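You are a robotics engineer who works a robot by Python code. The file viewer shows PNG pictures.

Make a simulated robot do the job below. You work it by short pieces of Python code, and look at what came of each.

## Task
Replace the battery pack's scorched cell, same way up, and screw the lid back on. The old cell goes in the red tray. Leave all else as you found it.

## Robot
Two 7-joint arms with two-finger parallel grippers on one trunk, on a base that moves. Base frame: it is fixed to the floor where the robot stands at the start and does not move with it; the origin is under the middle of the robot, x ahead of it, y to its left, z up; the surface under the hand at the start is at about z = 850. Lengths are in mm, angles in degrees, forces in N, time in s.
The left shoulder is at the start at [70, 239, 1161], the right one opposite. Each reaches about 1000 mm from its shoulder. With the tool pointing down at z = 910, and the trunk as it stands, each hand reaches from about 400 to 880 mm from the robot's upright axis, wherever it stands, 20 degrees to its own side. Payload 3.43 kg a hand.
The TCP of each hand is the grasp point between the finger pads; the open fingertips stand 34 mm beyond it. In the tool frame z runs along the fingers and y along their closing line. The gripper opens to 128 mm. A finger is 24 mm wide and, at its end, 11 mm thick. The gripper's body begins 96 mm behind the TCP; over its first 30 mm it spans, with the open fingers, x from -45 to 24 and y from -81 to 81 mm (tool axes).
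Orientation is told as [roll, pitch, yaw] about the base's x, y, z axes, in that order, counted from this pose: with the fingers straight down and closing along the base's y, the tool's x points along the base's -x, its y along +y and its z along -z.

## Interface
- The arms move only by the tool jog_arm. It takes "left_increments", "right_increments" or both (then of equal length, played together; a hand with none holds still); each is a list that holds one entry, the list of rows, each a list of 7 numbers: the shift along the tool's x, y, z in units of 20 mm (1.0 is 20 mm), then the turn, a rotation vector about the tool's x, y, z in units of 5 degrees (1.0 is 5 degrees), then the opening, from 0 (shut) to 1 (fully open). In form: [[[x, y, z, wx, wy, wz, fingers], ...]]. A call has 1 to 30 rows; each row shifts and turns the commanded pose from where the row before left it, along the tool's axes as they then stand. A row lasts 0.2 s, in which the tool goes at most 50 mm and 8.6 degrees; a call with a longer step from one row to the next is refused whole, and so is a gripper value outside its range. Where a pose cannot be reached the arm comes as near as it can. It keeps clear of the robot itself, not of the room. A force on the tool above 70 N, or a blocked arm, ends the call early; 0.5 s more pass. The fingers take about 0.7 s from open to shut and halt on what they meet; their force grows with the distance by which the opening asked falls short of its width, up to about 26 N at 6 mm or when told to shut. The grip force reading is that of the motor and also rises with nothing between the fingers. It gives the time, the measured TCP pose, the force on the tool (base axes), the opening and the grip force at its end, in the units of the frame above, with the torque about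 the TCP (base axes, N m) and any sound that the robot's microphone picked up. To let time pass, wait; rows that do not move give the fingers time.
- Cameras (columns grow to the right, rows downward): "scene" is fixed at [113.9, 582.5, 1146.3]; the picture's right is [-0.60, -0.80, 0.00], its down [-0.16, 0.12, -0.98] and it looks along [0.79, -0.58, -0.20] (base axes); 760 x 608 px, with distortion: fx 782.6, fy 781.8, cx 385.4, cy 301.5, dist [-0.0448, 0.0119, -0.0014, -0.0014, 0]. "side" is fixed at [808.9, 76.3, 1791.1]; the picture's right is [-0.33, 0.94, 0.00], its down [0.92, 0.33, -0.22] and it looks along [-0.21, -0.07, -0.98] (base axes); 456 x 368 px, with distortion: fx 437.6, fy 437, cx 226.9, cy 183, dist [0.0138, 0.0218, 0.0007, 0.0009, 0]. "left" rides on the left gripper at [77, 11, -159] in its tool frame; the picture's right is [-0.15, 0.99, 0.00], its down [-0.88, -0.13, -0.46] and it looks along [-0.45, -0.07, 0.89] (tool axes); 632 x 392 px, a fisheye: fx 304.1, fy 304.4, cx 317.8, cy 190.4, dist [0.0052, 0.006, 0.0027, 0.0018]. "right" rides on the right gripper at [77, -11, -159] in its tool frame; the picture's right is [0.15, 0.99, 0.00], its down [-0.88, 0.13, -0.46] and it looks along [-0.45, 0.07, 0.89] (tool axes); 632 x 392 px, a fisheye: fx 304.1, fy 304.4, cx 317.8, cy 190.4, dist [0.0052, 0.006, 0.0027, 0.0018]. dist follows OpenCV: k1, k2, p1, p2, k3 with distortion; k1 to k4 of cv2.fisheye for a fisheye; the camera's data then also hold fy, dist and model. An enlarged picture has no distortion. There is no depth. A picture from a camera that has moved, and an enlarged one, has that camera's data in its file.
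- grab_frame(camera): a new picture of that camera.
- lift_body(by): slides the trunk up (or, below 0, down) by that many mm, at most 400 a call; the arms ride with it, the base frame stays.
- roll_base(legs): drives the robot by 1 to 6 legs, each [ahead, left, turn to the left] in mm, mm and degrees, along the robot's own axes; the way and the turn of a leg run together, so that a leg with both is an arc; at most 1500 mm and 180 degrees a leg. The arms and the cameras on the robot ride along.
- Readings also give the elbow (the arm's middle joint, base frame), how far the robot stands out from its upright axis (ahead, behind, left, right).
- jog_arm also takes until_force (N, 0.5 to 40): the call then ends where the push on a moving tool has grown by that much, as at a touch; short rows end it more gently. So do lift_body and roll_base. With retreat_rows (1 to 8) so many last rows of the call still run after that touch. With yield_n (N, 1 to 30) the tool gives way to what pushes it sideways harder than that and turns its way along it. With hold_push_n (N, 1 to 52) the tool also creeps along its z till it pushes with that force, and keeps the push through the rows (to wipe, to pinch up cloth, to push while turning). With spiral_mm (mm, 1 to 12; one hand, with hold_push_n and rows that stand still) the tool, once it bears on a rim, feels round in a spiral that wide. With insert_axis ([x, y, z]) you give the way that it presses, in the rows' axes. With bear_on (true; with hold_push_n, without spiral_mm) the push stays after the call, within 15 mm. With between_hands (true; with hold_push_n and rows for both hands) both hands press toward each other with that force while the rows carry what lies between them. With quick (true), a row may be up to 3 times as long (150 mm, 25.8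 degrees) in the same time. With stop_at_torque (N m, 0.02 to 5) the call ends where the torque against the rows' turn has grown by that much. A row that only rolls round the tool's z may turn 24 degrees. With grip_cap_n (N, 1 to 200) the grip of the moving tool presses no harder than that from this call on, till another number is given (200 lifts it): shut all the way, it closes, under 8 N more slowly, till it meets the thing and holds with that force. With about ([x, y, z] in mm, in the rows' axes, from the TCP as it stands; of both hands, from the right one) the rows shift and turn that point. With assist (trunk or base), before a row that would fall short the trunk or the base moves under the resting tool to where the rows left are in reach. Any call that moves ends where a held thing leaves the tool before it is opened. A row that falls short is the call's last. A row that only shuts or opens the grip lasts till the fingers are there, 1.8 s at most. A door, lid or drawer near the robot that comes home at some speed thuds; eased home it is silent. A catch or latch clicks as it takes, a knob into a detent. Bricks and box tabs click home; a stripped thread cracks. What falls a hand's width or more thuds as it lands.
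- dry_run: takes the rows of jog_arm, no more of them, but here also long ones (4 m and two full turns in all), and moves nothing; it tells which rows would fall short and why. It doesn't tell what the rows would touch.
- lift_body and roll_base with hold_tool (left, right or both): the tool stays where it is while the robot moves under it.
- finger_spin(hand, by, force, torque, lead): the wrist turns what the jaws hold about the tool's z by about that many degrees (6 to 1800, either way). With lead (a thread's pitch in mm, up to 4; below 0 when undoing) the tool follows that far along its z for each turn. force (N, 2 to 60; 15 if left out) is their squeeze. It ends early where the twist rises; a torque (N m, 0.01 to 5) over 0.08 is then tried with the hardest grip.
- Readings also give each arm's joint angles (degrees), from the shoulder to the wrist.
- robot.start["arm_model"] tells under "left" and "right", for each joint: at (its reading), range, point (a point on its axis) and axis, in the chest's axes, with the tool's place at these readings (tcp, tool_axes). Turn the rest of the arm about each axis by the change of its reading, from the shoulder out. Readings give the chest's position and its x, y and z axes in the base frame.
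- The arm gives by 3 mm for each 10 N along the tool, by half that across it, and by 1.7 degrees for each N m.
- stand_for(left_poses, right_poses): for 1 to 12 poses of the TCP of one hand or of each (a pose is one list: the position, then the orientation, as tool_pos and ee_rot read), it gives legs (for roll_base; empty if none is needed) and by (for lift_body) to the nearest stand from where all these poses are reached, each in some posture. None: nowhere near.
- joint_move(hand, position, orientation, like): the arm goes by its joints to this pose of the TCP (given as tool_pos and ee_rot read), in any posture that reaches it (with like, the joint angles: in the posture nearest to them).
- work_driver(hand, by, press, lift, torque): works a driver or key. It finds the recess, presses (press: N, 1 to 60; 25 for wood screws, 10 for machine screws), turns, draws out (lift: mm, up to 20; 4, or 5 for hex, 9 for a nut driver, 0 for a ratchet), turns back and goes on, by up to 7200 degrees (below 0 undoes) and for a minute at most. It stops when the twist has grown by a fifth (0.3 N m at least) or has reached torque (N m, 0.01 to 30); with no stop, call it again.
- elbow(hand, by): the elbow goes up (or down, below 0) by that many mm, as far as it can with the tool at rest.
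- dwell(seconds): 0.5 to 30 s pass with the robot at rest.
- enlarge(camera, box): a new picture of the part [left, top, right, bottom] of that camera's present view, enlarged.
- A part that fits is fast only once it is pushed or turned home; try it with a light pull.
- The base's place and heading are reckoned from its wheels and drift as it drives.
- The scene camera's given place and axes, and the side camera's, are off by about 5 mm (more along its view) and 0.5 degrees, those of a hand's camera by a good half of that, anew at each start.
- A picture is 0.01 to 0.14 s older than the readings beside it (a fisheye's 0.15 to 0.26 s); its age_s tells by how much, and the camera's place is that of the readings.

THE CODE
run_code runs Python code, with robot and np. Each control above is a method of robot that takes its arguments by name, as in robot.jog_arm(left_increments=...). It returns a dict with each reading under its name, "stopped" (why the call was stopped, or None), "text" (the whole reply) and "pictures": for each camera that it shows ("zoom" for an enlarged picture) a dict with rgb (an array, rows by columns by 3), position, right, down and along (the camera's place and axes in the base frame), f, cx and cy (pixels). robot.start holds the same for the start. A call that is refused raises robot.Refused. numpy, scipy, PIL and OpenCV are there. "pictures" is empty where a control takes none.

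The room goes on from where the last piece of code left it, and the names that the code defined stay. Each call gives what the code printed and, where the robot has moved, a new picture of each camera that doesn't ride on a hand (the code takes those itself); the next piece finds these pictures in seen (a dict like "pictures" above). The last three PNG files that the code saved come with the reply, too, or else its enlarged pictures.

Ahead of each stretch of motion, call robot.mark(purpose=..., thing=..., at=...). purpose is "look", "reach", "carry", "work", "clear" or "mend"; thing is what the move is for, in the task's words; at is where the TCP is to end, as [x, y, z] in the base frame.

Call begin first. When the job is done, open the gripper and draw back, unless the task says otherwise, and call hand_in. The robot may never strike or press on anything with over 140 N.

Request:
begin()

```text
The code runs in /workdir/runs/start0.
clock: 0.0
left_tool_pos: [582.1, 206.4, 1096.8]
left_ee_rot: [0.0, 0.1, 0.0]
left_ft_force: [-0.7, -0.3, 0.5]
left_moment: [0.0, 0.0, -0.04]
left_grip_width: 128.0
left_grip_force: 0.1
left_joint angles: [93.2, 37.3, -66.7, 102.0, -81.9, 114.0, -113.1]
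left_elbow: [427.3, 474.8, 1190.8]
right_tool_pos: [507.0, -300.2, 1093.4]
right_ee_rot: [0.0, 0.1, 0.0]
right_ft_force: [-0.2, -0.2, 0.8]
right_moment: [-0.01, 0.0, 0.02]
right_grip_width: 128.0
right_grip_force: 0.0
right_joint angles: [90.9, 52.7, -62.2, 115.8, -76.3, 115.2, -113.7]
right_elbow: [354.9, -563.5, 1181.3]
trunk travel left (down, up): [-641.0, 299.0]
robot x, y, heading: [-4.3, -1.0, -0.2]
stands out: [635.0, 299.0, 557.0, 646.0]
chest position: [5.1, -0.4, 1159.9]
chest axes: [[1.0, 0.0, -0.0041], [0.0, 1.0, 0.0004], [0.0041, -0.0004, 1.0]]
at 0 s; pictures: scene, side
```

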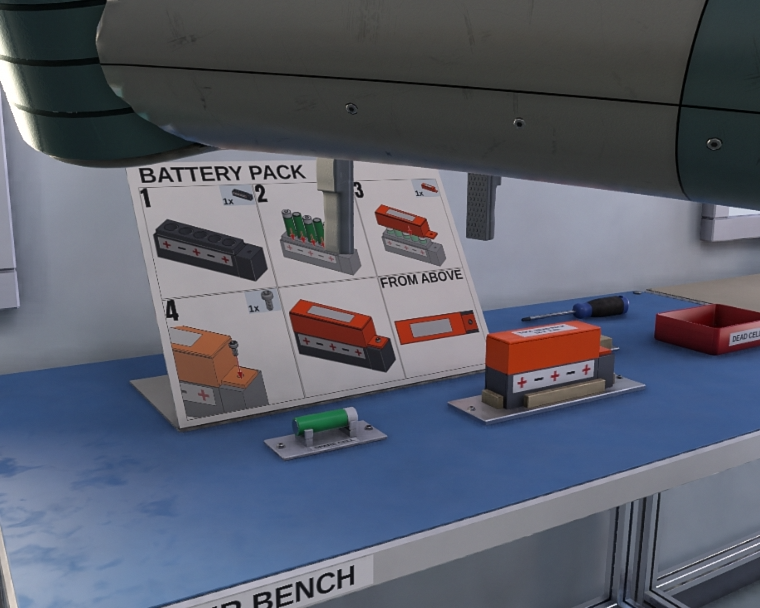

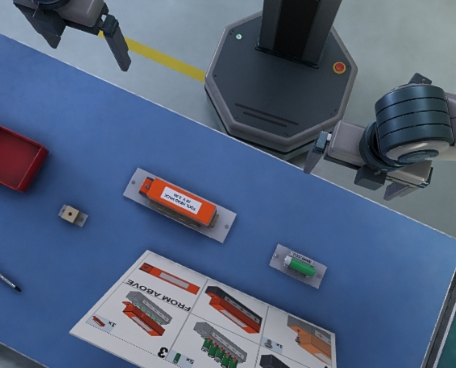

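```python
from PIL import Image
import cv2, os
print(robot.start.keys())
print(robot.start['arm_model'])
def save(p,name):
    Image.fromarray(p['rgb']).save(name)
a=robot.enlarge(camera='scene',box=[110,140,510,440]); print(a['text']); save(a['pictures']['zoom'],'a.png')
a=robot.enlarge(camera='scene',box=[440,280,680,440]); save(a['pictures']['zoom'],'b.png')
a=robot.enlarge(camera='scene',box=[250,380,400,480]); save(a['pictures']['zoom'],'c.png')
print({k:v for k,v in a['pictures']['zoom'].items() if k!='rgb'})
```

```text
dict_keys(['stopped', 'text', 'clock', 'left_tool_pos', 'left_ee_rot', 'left_ft_force', 'left_moment', 'left_grip_width', 'left_grip_force', 'left_joint angles', 'left_elbow', 'right_tool_pos', 'right_ee_rot', 'right_ft_force', 'right_moment', 'right_grip_width', 'right_grip_force', 'right_joint angles', 'right_elbow', 'trunk travel left (down, up)', 'robot x, y, heading', 'stands out', 'chest position', 'chest axes', 'pictures', 'arm_model'])
{'left': {'at': [93.16, 37.31, -66.7, 101.97, -81.91, 113.96, -113.13], 'range': [[-66.0, 170.0], [-23.0, 147.0], [-147.0, 147.0], [2.0, 144.0], [-164.0, 164.0], [-115.0, 115.0], [-172.0, 172.0]], 'point': [[65.2, 163.8, 0.6], [65.2, 239.9, 0.5], [167.3, 317.8, 6.6], [422.7, 475.7, 34.6], [490.0, 399.6, 83.0], [571.5, 207.3, 176.7], [571.9, 207.3, 121.7]], 'axis': [[0.0, -1.0, 0.0004], [-0.0592, 0.0004, 0.9982], [-0.794, -0.6061, -0.0469], [0.2937, -0.3149, -0.9025], [-0.356, 0.8402, -0.409], [0.9196, 0.3927, 0.0063], [-0.0071, 0.0005, 1.0]], 'slides': [False, False, False, False, False, False, False], 'tcp': [573.2, 207.2, -59.3], 'tool_axes': [[-1.0, 0.0002, -0.0071], [0.0002, 1.0, -0.0005], [0.0071, -0.0005, -1.0]]}, 'right': {'at': [90.94, 52.72, -62.17, 115.82, -76.29, 115.17, -113.73], 'range': [[-66.0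, 170.0], [-23.0, 147.0], [-147.0, 147.0], [2.0, 144.0], [-164.0, 164.0], [-115.0, 115.0], [-172.0, 172.0]], 'point': [[65.2, -162.8, 0.7], [65.2, -239.0, 0.7], [143.0, -341.2, 2.4], [347.3, -562.3, 21.9], [413.8, -488.8, 75.1], [496.4, -299.1, 173.0], [496.8, -299.1, 118.0]], 'axis': [[0.0, -1.0, 0.0004], [0.0205, -0.0004, -0.9998], [0.6056, -0.7957, 0.0127], [-0.3895, -0.2824, 0.8767], [0.361, 0.8289, 0.4274], [-0.9155, 0.4022, -0.0068], [0.0072, -0.0006, -1.0]], 'slides': [False, False, False, False, False, False, False], 'tcp': [498.1, -299.2, -63.0], 'tool_axes': [[-1.0, -0.0002, -0.0072], [-0.0002, 1.0, -0.0006], [0.0072, -0.0006, -1.0]]}}
1.89 times; it has an f, cx and cy of its own
{'position': array([ 113.9,  582.5, 1146.3]), 'right': array([-0.596, -0.803,  0.   ]), 'down': array([-0.1611,  0.1196, -0.9797]), 'along': array([ 0.7867, -0.5839, -0.2006]), 'f': 3951.6, 'cx': 685.6, 'cy': -348.3, 'age_s': 0.125}
at 0 s; pictures: a.png, b.png, c.png
```

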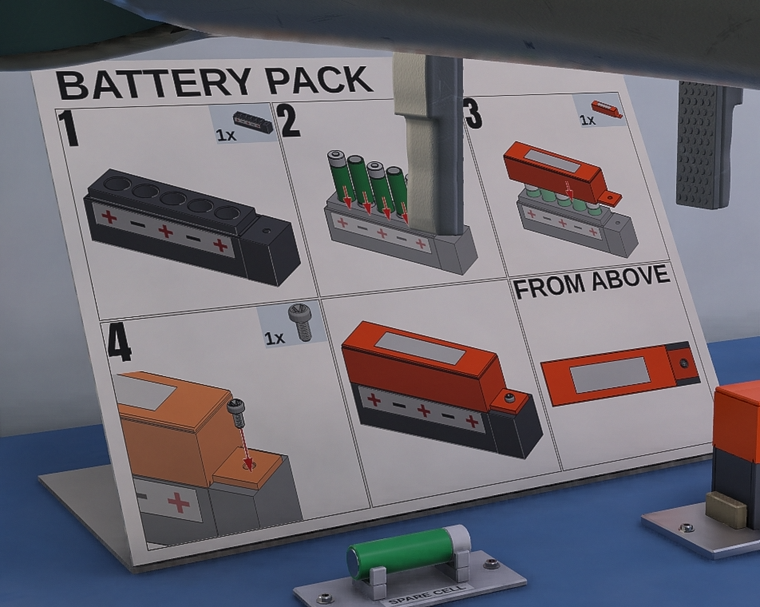

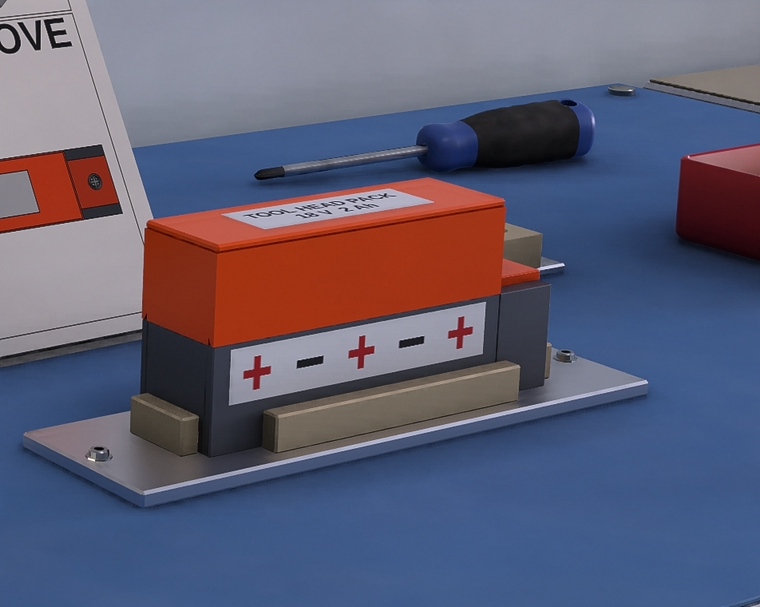

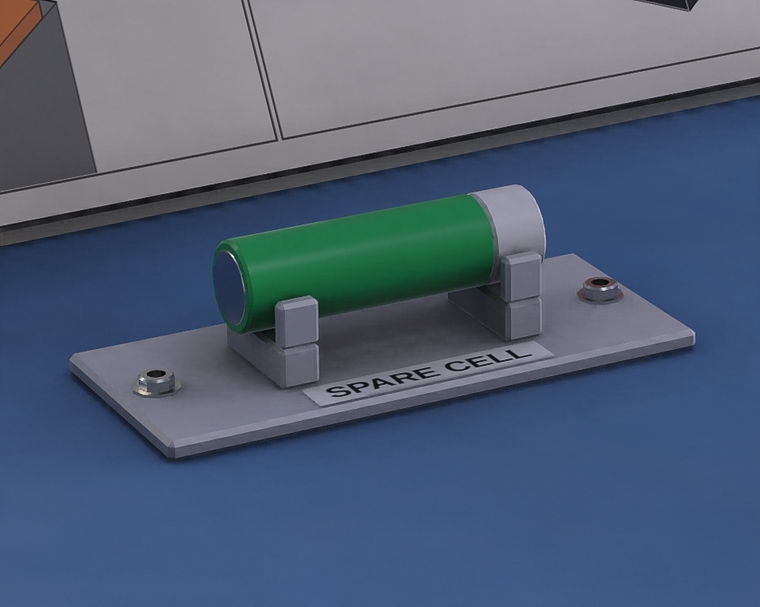

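```python
a=robot.enlarge(camera='side',box=[110,150,250,260]); save(a['pictures']['zoom'],'a.png'); zs_pack=a['pictures']['zoom']
a=robot.enlarge(camera='side',box=[35,185,111,246]); save(a['pictures']['zoom'],'b.png'); zs_scr=a['pictures']['zoom']
a=robot.enlarge(camera='side',box=[260,235,336,296]); save(a['pictures']['zoom'],'c.png'); zs_cell=a['pictures']['zoom']
```

```text
at 0 s; pictures: a.png, b.png, c.png
```

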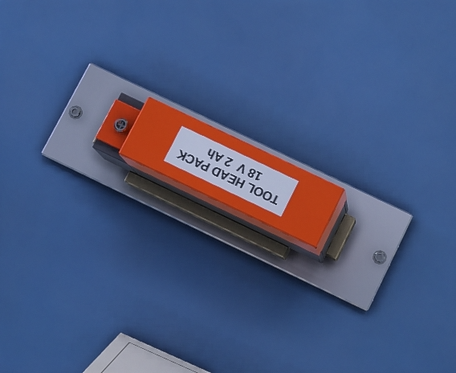

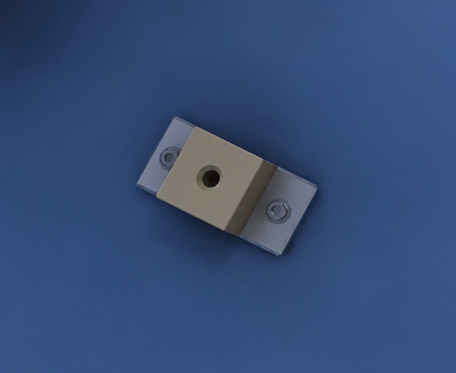

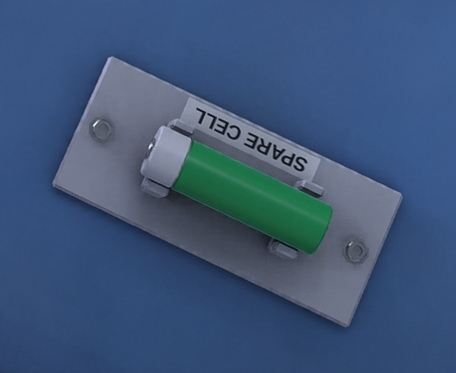

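```python
a=robot.grab_frame(camera='left'); L0=a['pictures']['left']; save(L0,'a.png'); print(a['text'])
a=robot.grab_frame(camera='right'); R0=a['pictures']['right']; save(R0,'b.png')
print({k:v for k,v in R0.items() if k!='rgb'})
a=robot.enlarge(camera='scene',box=[500,270,760,380]); save(a['pictures']['zoom'],'c.png'); zc_drv=a['pictures']['zoom']
```

```text
taken
{'position': array([ 430.7, -311.4, 1251.8]), 'right': array([-0.1473,  0.9891, -0.0011]), 'down': array([0.8812, 0.1317, 0.4541]), 'along': array([ 0.4493,  0.0659, -0.891 ]), 'f': 304.1, 'cx': 317.8, 'cy': 190.4, 'fy': 304.4, 'dist': array([0.0052, 0.006 , 0.0027, 0.0018]), 'model': 'fisheye', 'age_s': 0.242}
at 0 s; pictures: a.png, b.png, c.png
```

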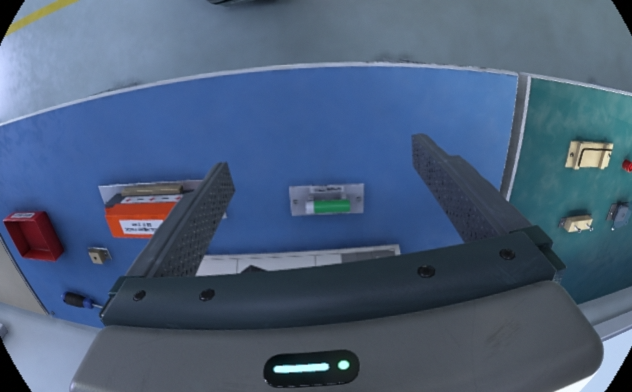

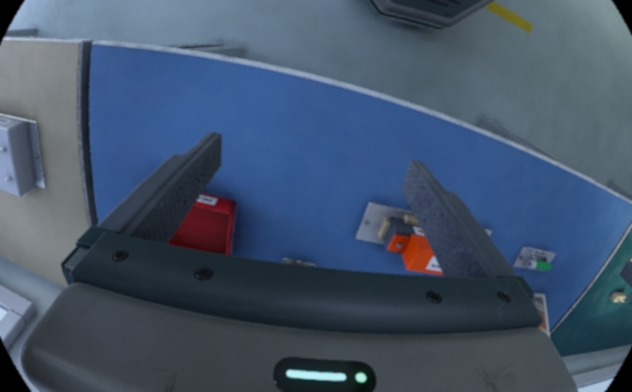

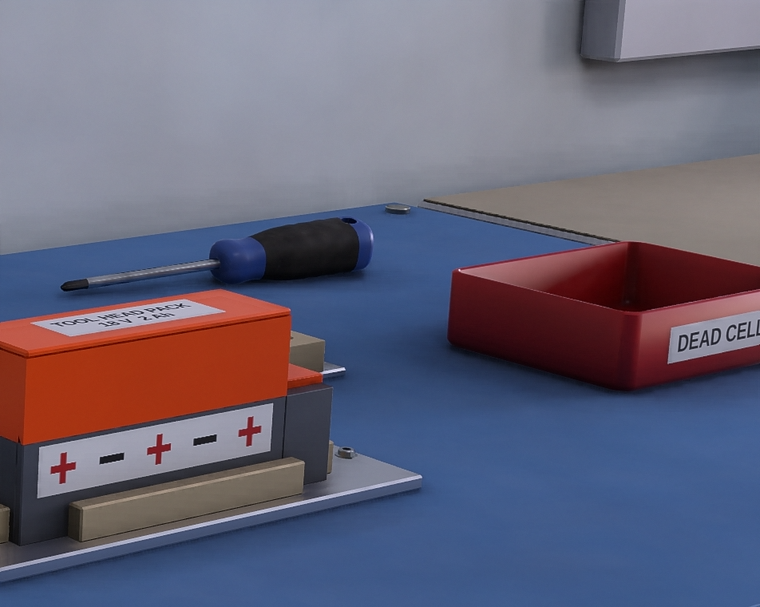

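```python
from scipy.spatial.transform import Rotation as Rot
from scipy.optimize import least_squares
np.set_printoptions(precision=2,suppress=True)
def zoom(cam,box,name=None,up=1):
    p=robot.enlarge(camera=cam,box=[int(round(b)) for b in box])['pictures']['zoom']
    if name:
        im=Image.fromarray(p['rgb'])
        if up!=1: im=im.resize((im.width*up,im.height*up),Image.BICUBIC)
        im.save(name)
    return p
def ray(p,u,v):
    x=(u-p['cx'])/p['f']; y=(v-p['cy'])/p.get('fy',p['f'])
    if 'dist' in p and p.get('dist') is not None:
        K=np.array([[p['f'],0,p['cx']],[0,p['fy'],p['cy']],[0,0,1.]])
        pt=np.array([[[u,v]]],float)
        if p.get('model')=='fisheye': x,y=cv2.fisheye.undistortPoints(pt,K,np.array(p['dist'],float))[0,0]
        else: x,y=cv2.undistortPoints(pt,K,np.array(p['dist'],float))[0,0]
    d=x*np.array(p['right'])+y*np.array(p['down'])+np.array(p['along'])
    return np.array(p['position'],float),d/np.linalg.norm(d)
def proj(p,X):
    X=np.atleast_2d(X).astype(float)-np.array(p['position'])
    c=X@np.array([p['right'],p['down'],p['along']]).T
    if 'dist' in p and p.get('dist') is not None:
        K=np.array([[p['f'],0,p['cx']],[0,p['fy'],p['cy']],[0,0,1.]])
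        if p.get('model')=='fisheye': return cv2.fisheye.projectPoints(c[None],np.zeros(3),np.zeros(3),K,np.array(p['dist'],float))[0].reshape(-1,2).squeeze()
        return cv2.projectPoints(c,np.zeros(3),np.zeros(3),K,np.array(p['dist'],float))[0].reshape(-1,2).squeeze()
    return np.c_[p['cx']+p['f']*c[:,0]/c[:,2],p['cy']+p['f']*c[:,1]/c[:,2]].squeeze()
def onz(p,u,v,z):
    o,d=ray(p,u,v); return o+d*(z-o[2])/d[2]
def tri(*obs):
    A=np.zeros((3,3));b=np.zeros(3);rs=[]
    for p,u,v in obs:
        o,d=ray(p,u,v);M=np.eye(3)-np.outer(d,d);A+=M;b+=M@o;rs.append((o,M))
    X=np.linalg.solve(A,b)
    return X,np.array([np.linalg.norm(M@(X-o)) for o,M in rs])
zs_tab=zoom('side',[120,160,196,221],'a.png',2)
zs_drv=zoom('side',[0,250,76,311],'b.png',2)
zl_drv=zoom('left',[0,200,160,330],'c.png',2)
print(zs_tab['rgb'].shape,zl_drv['rgb'].shape,{k:v for k,v in zl_drv.items() if k!='rgb'})
```

```text
(373, 456, 3) (632, 632, 3) {'position': array([ 505.2,  220.4, 1254.7]), 'right': array([ 0.15,  0.99, -0.  ]), 'down': array([ 0.88, -0.13,  0.45]), 'along': array([ 0.45, -0.07, -0.89]), 'f': 490.0, 'cx': 911.2, 'cy': 107.3, 'age_s': 0.207}
at 0 s; pictures: a.png, b.png, c.png
```

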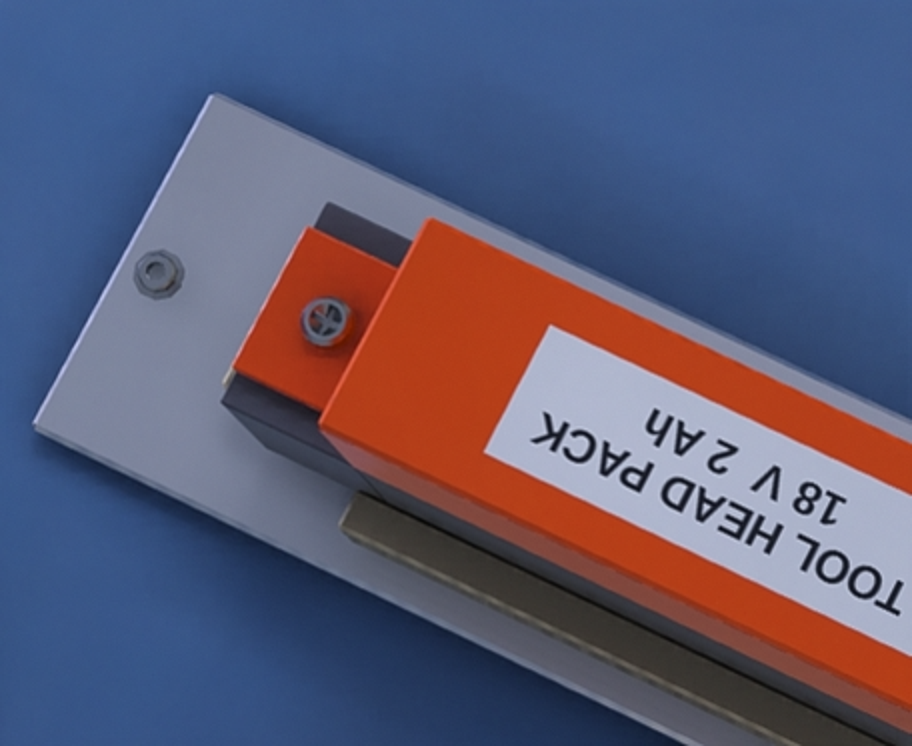

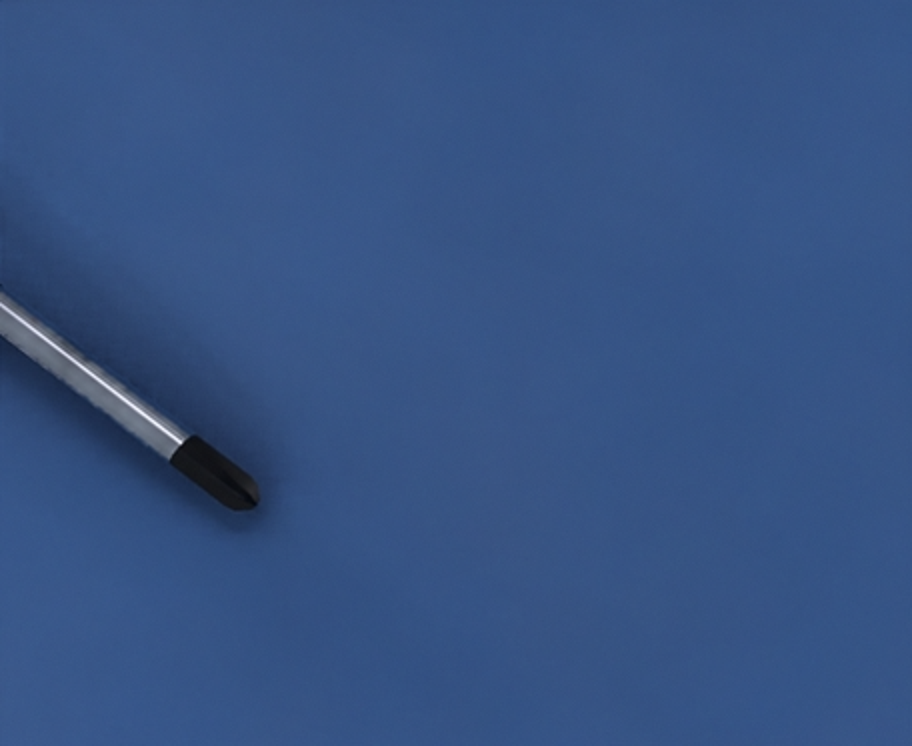

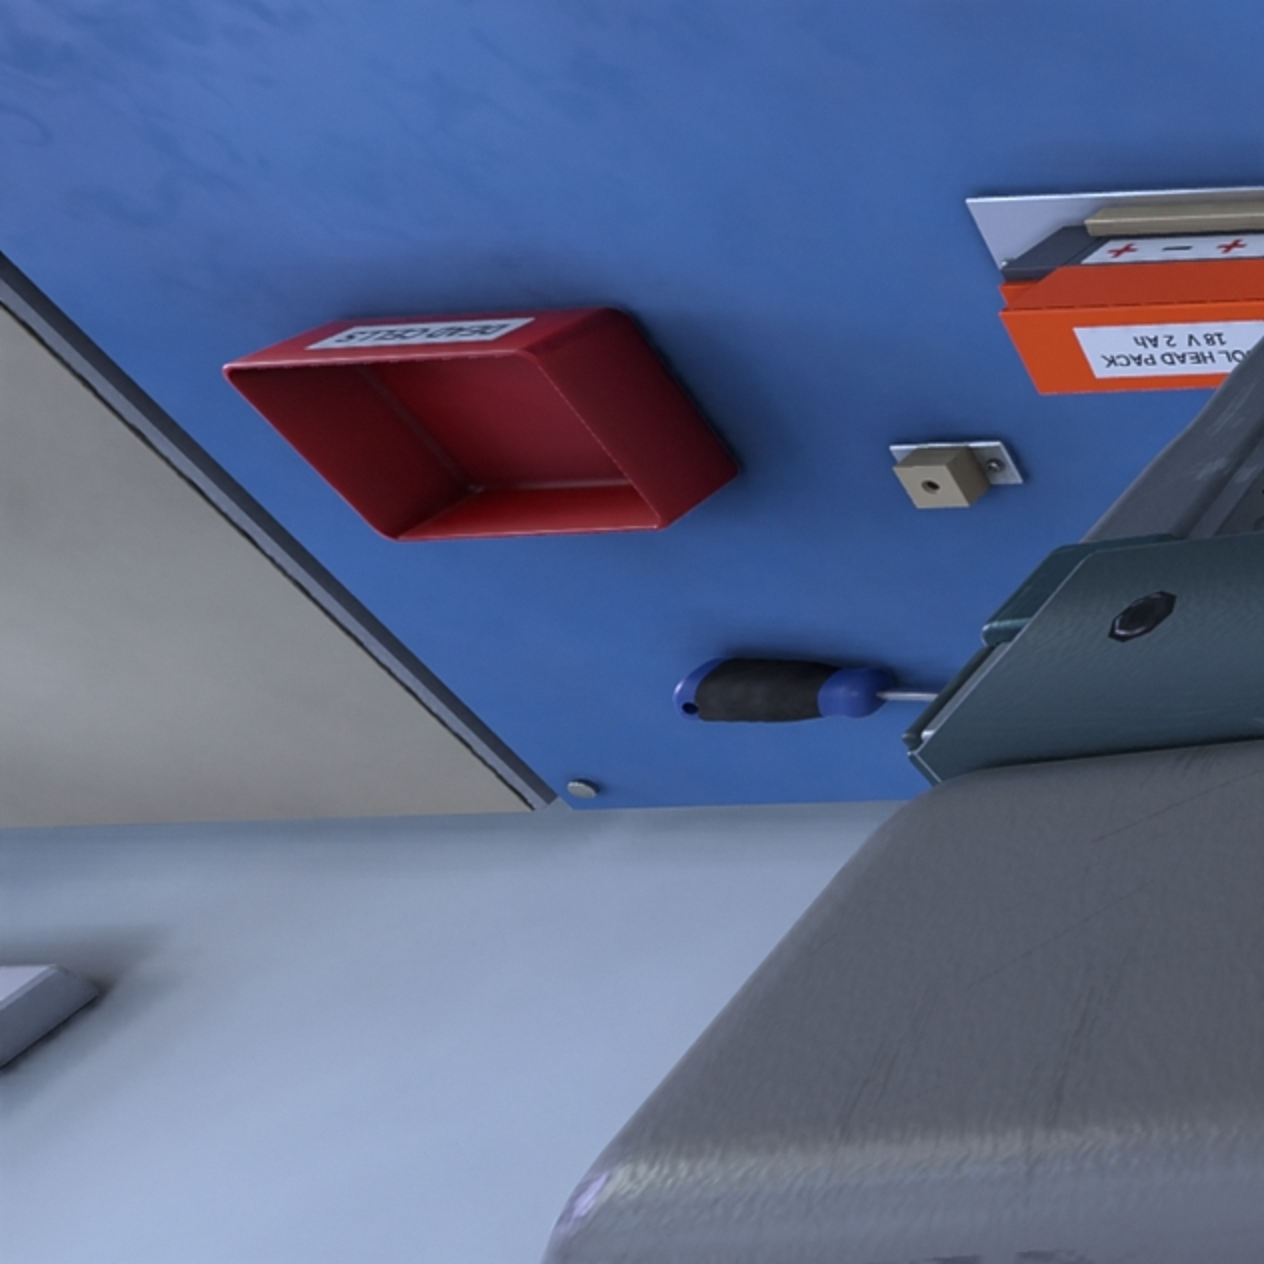

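```python
zr_pack=zoom('right',[345,185,450,290],'a.png',2)
zl_cell=zoom('left',[275,150,380,255],'b.png',2)
zl_pack=zoom('left',[85,160,190,265],'c.png',2)
```

```text
at 0 s; pictures: a.png, b.png, c.png
```

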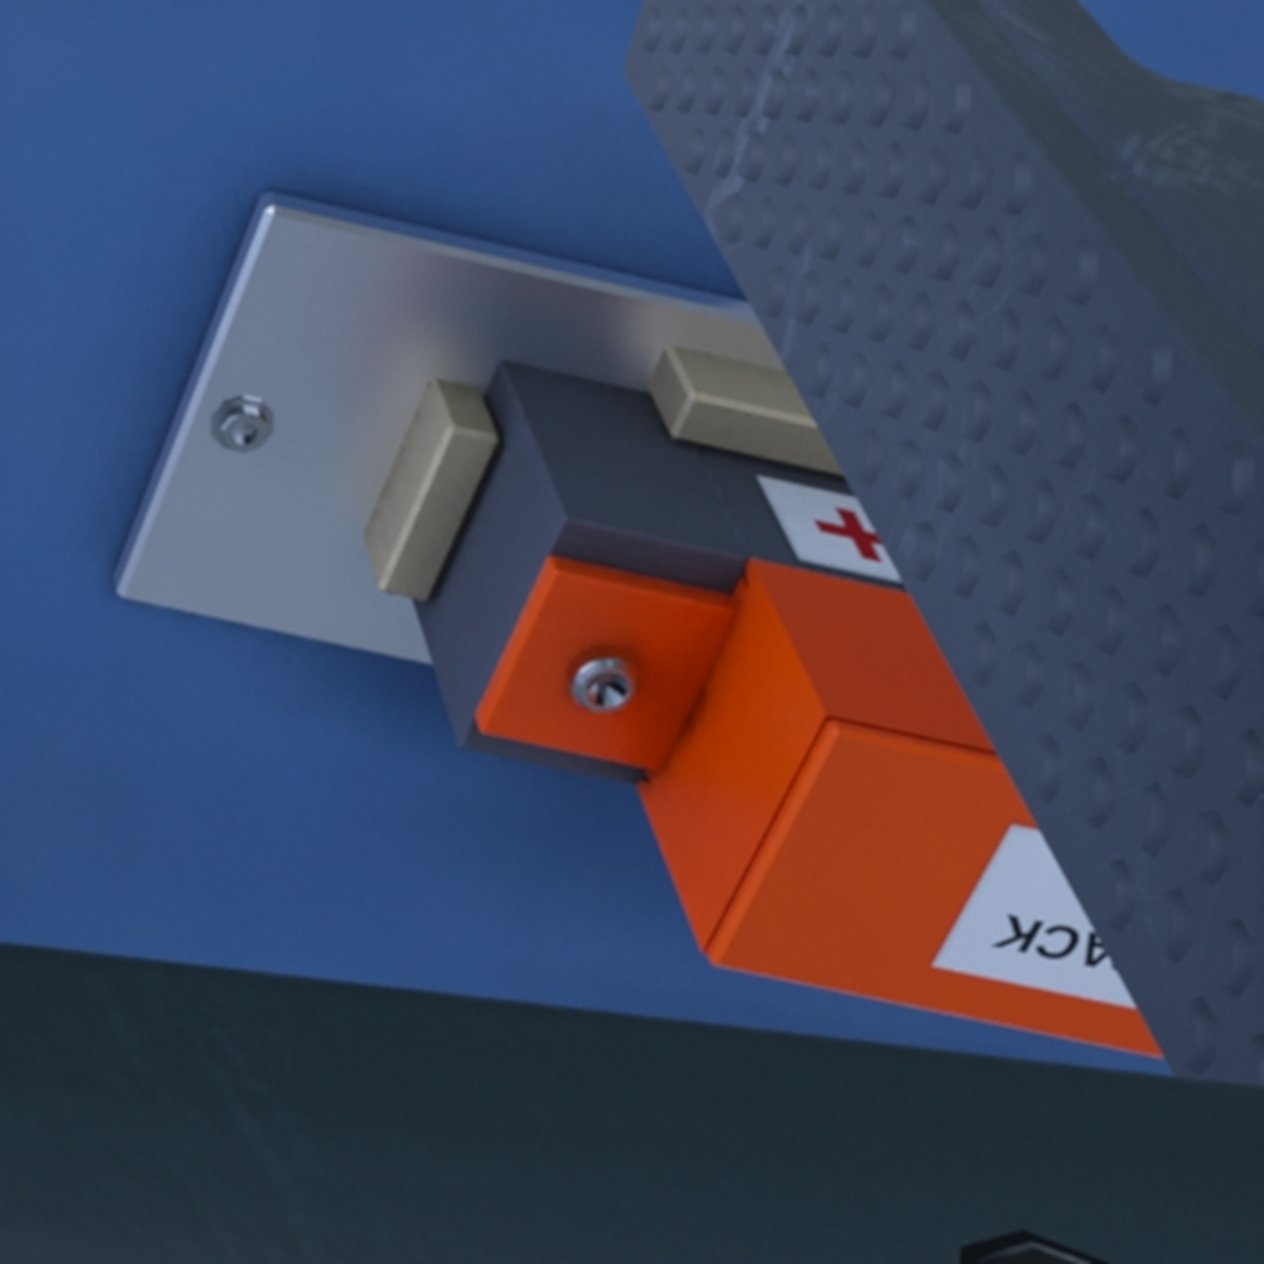

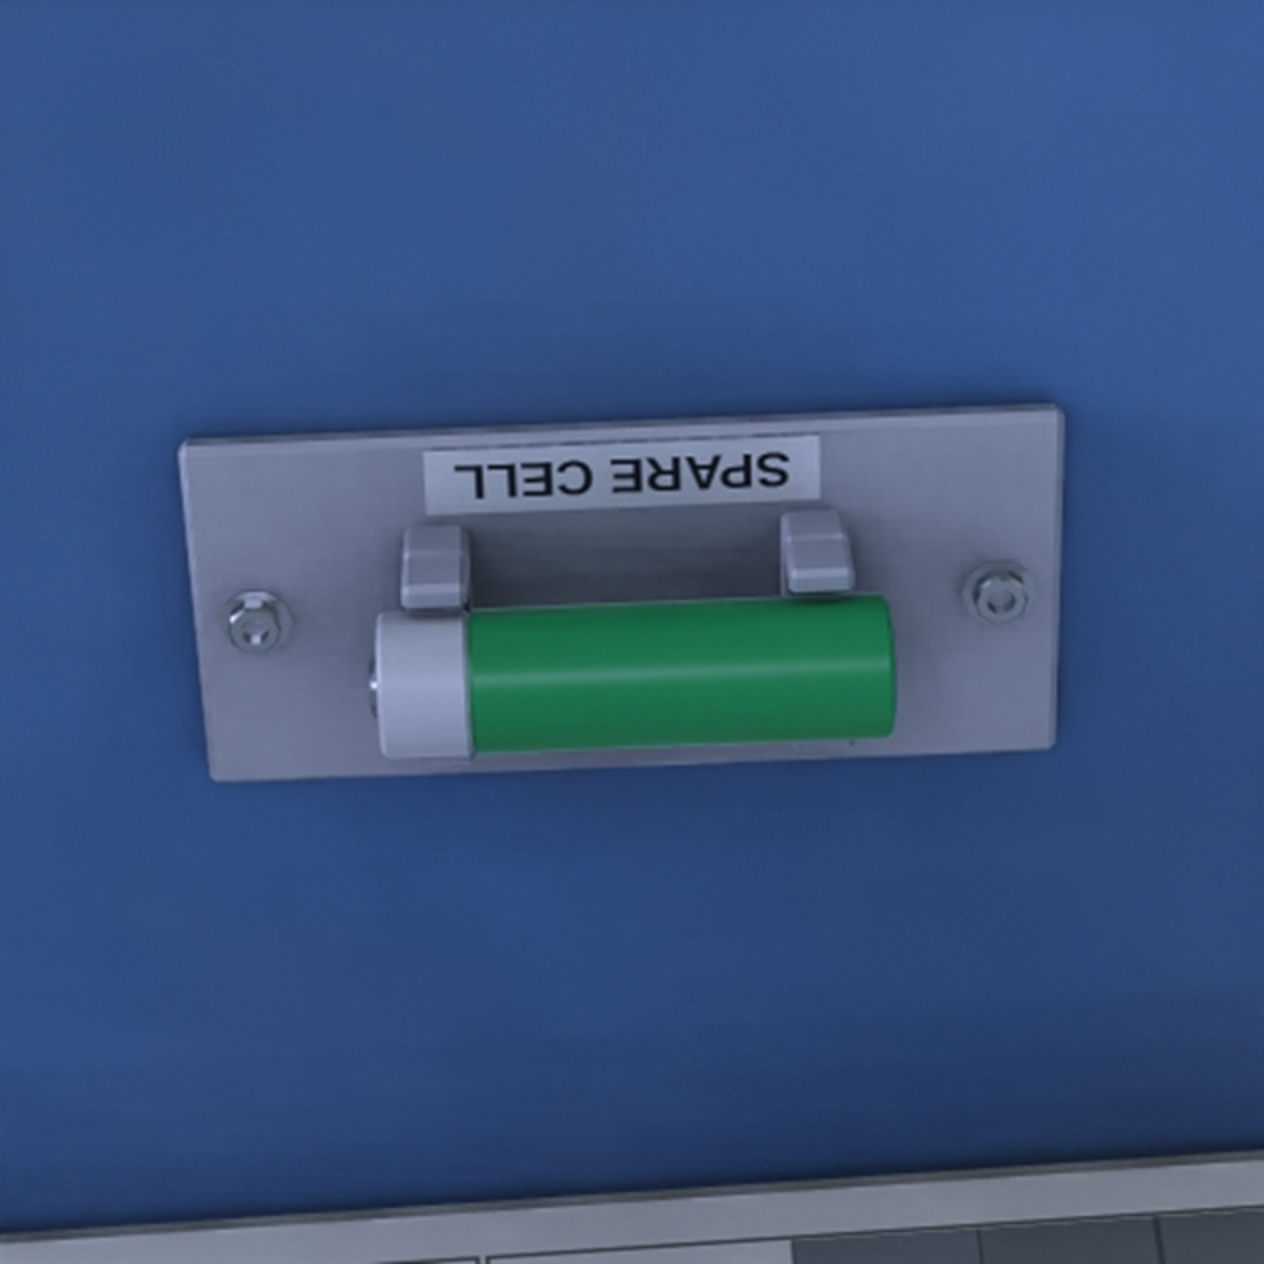

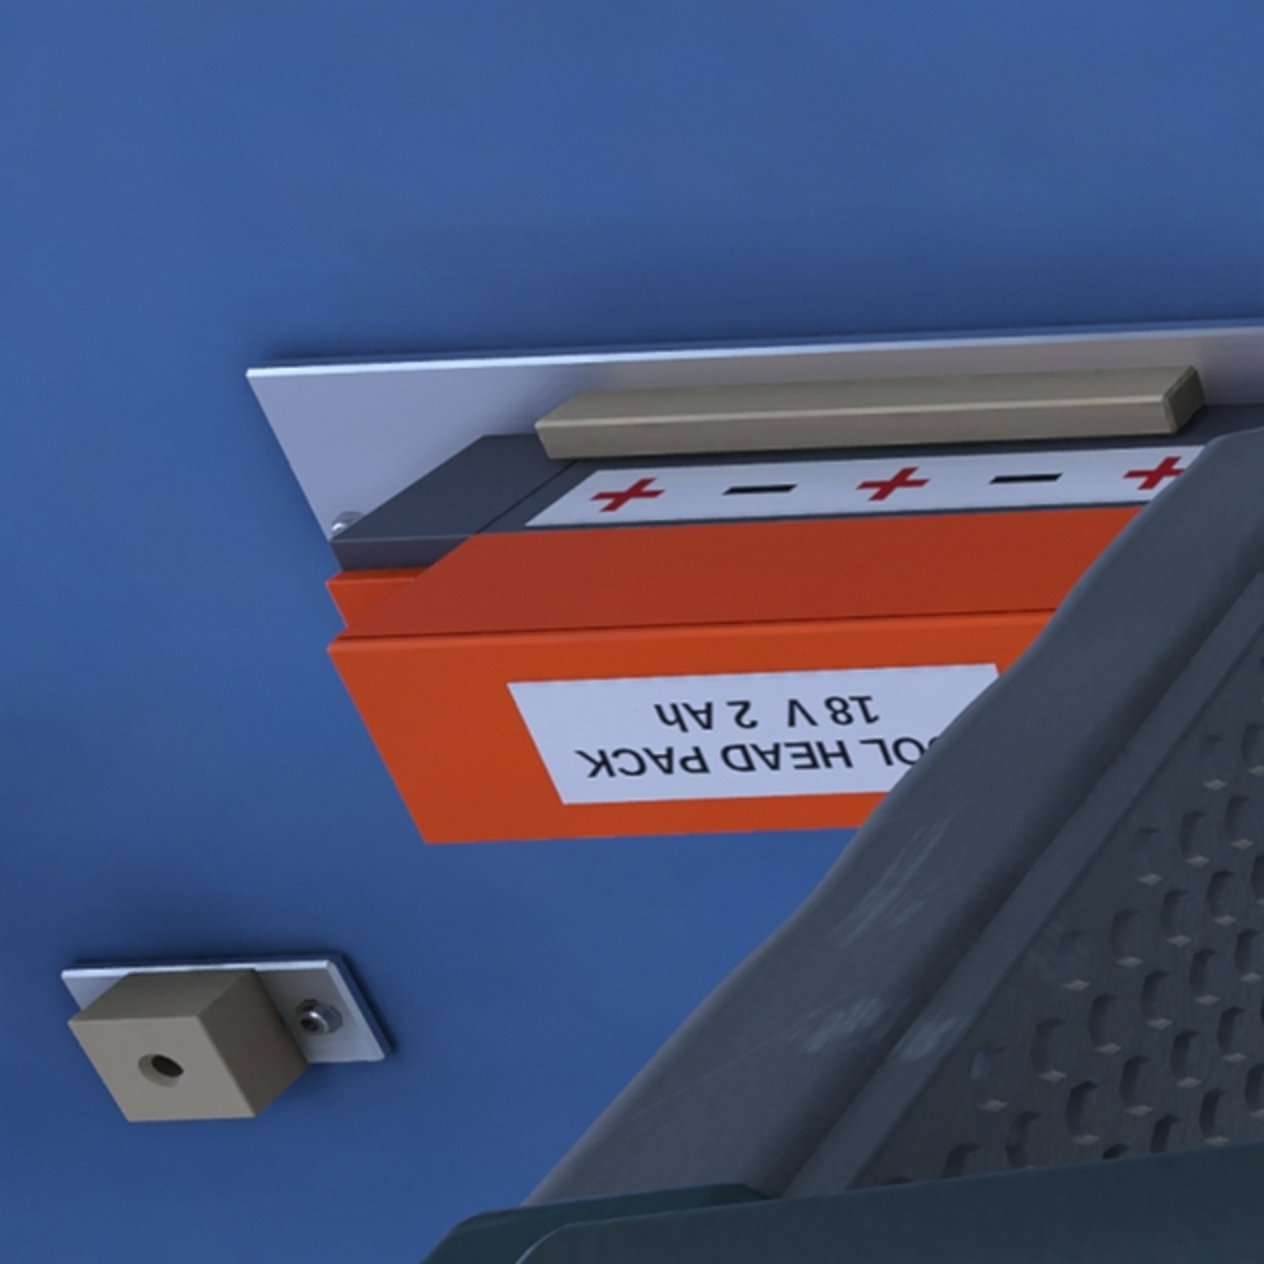

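```python
zc_pack=zoom('scene',[440,280,660,440],'a.png',2)
zc_cell=zoom('scene',[260,380,392,480],'b.png',2)
zc_drv=zoom('scene',[512,260,644,360],'c.png',2)
```

```text
at 0 s; pictures: a.png, b.png, c.png
```

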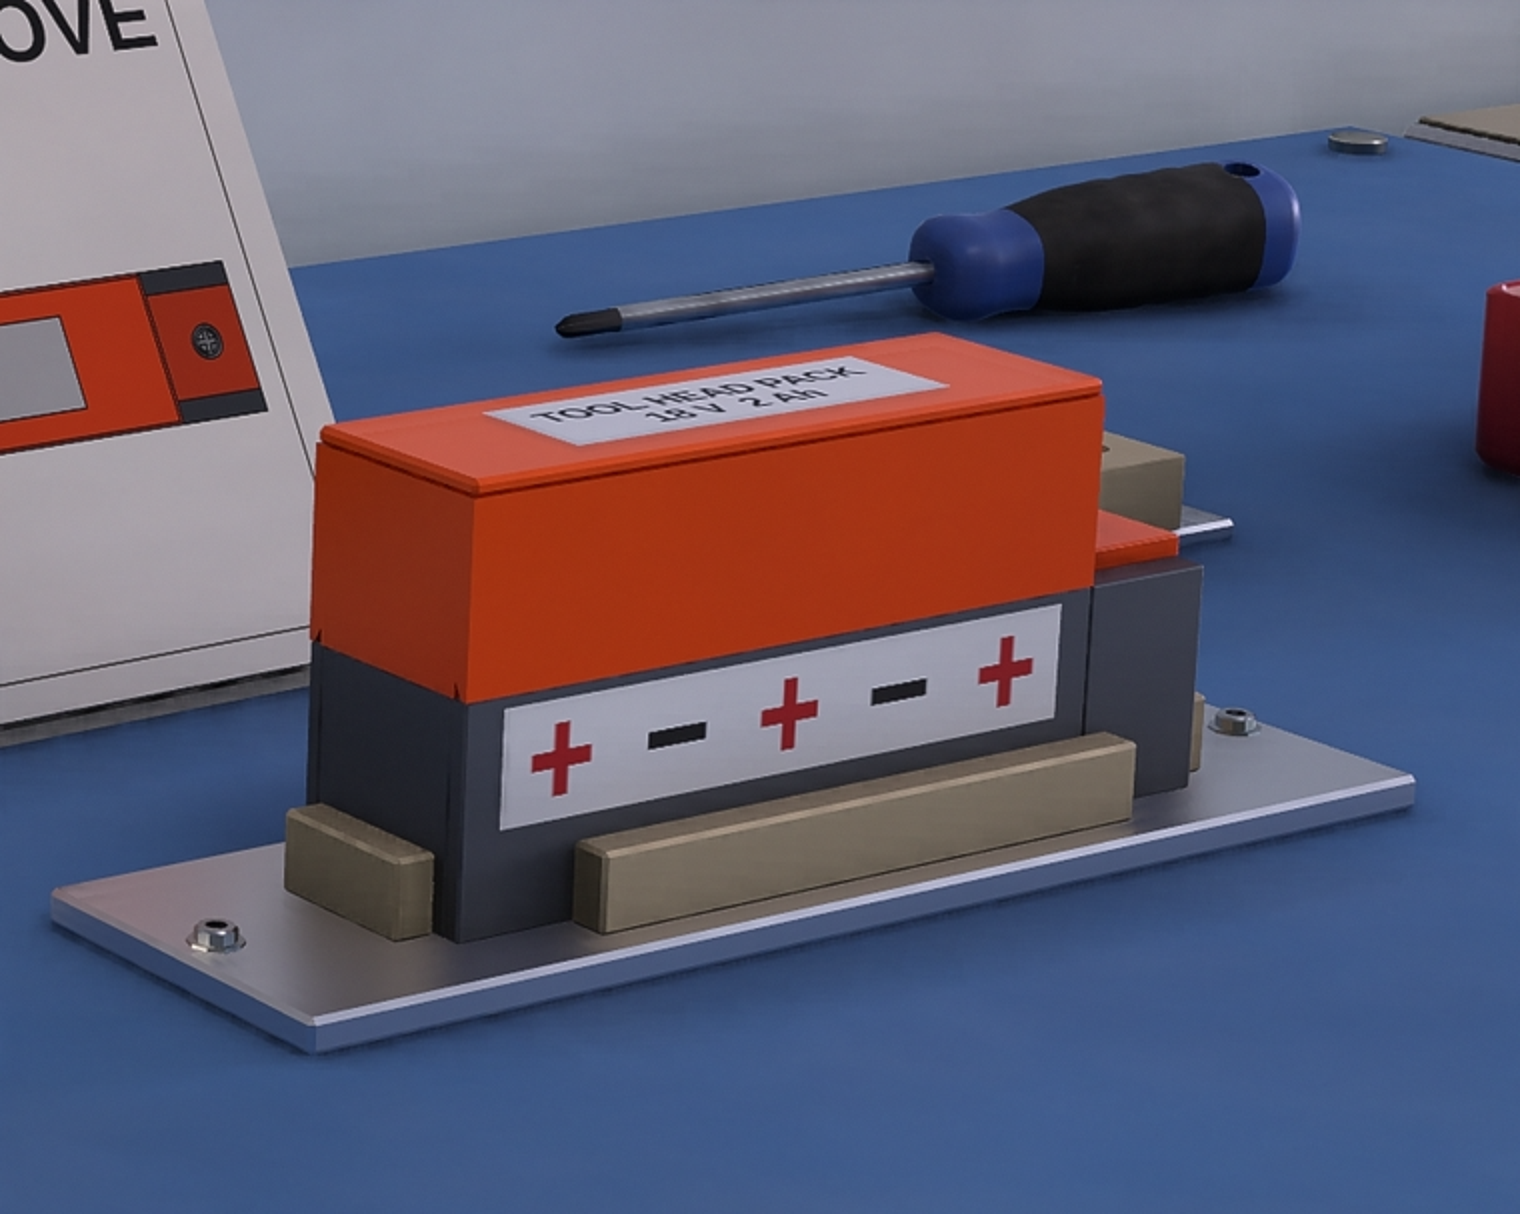

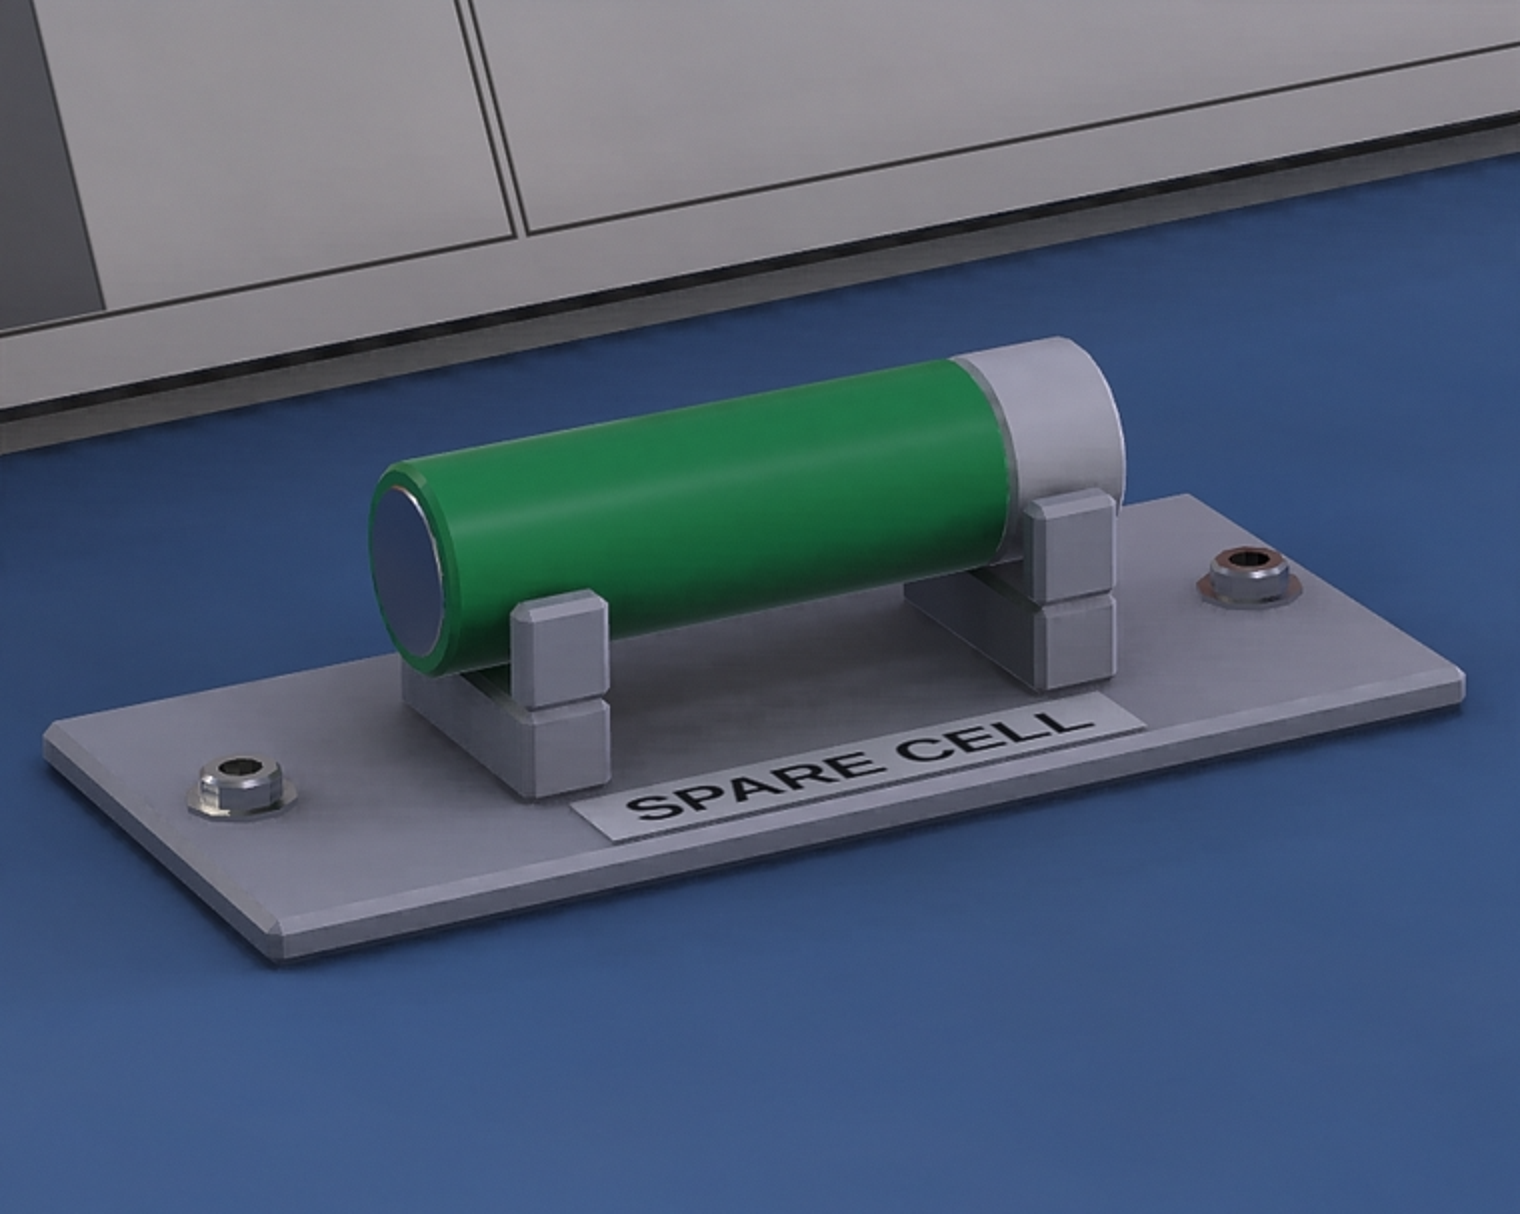

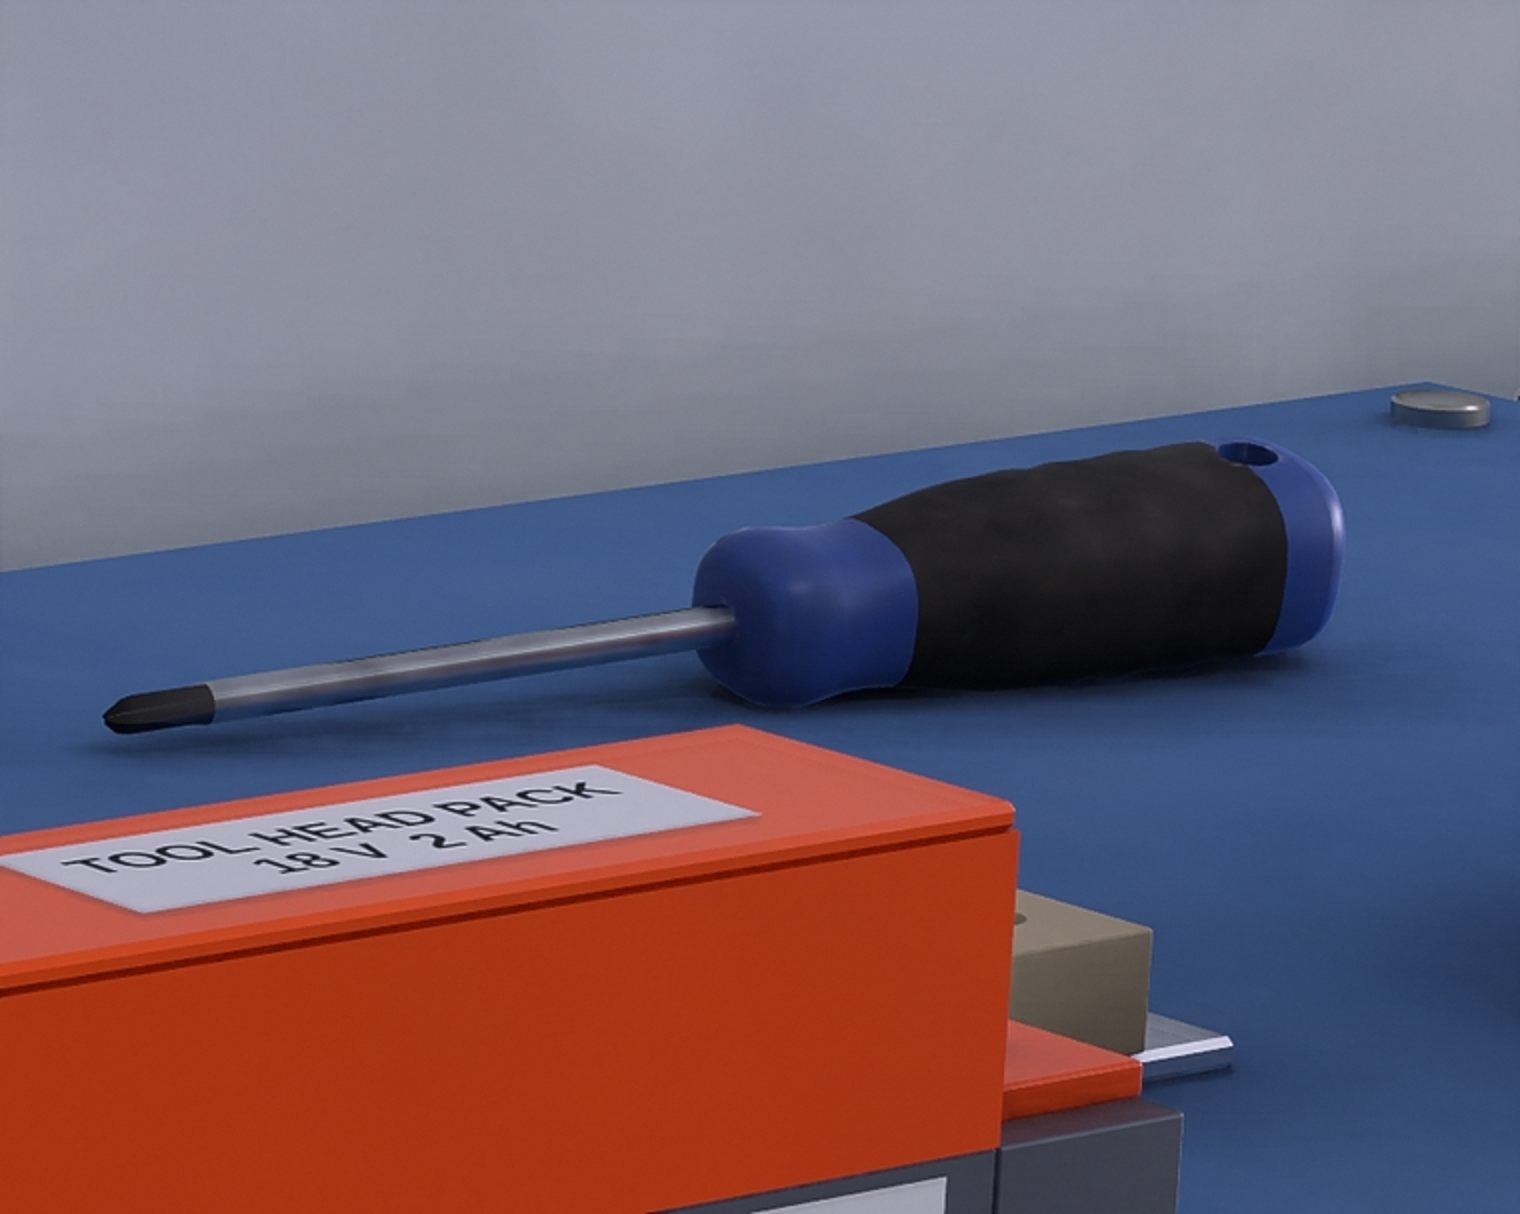

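```python
zs_pack=zoom('side',[115,155,245,255],'a.png',3)
zs_cell=zoom('side',[260,235,336,296],'b.png',3)
zr_cell=zoom('right',[485,210,590,315],'c.png',2)
```

```text
at 0 s; pictures: a.png, b.png, c.png
```

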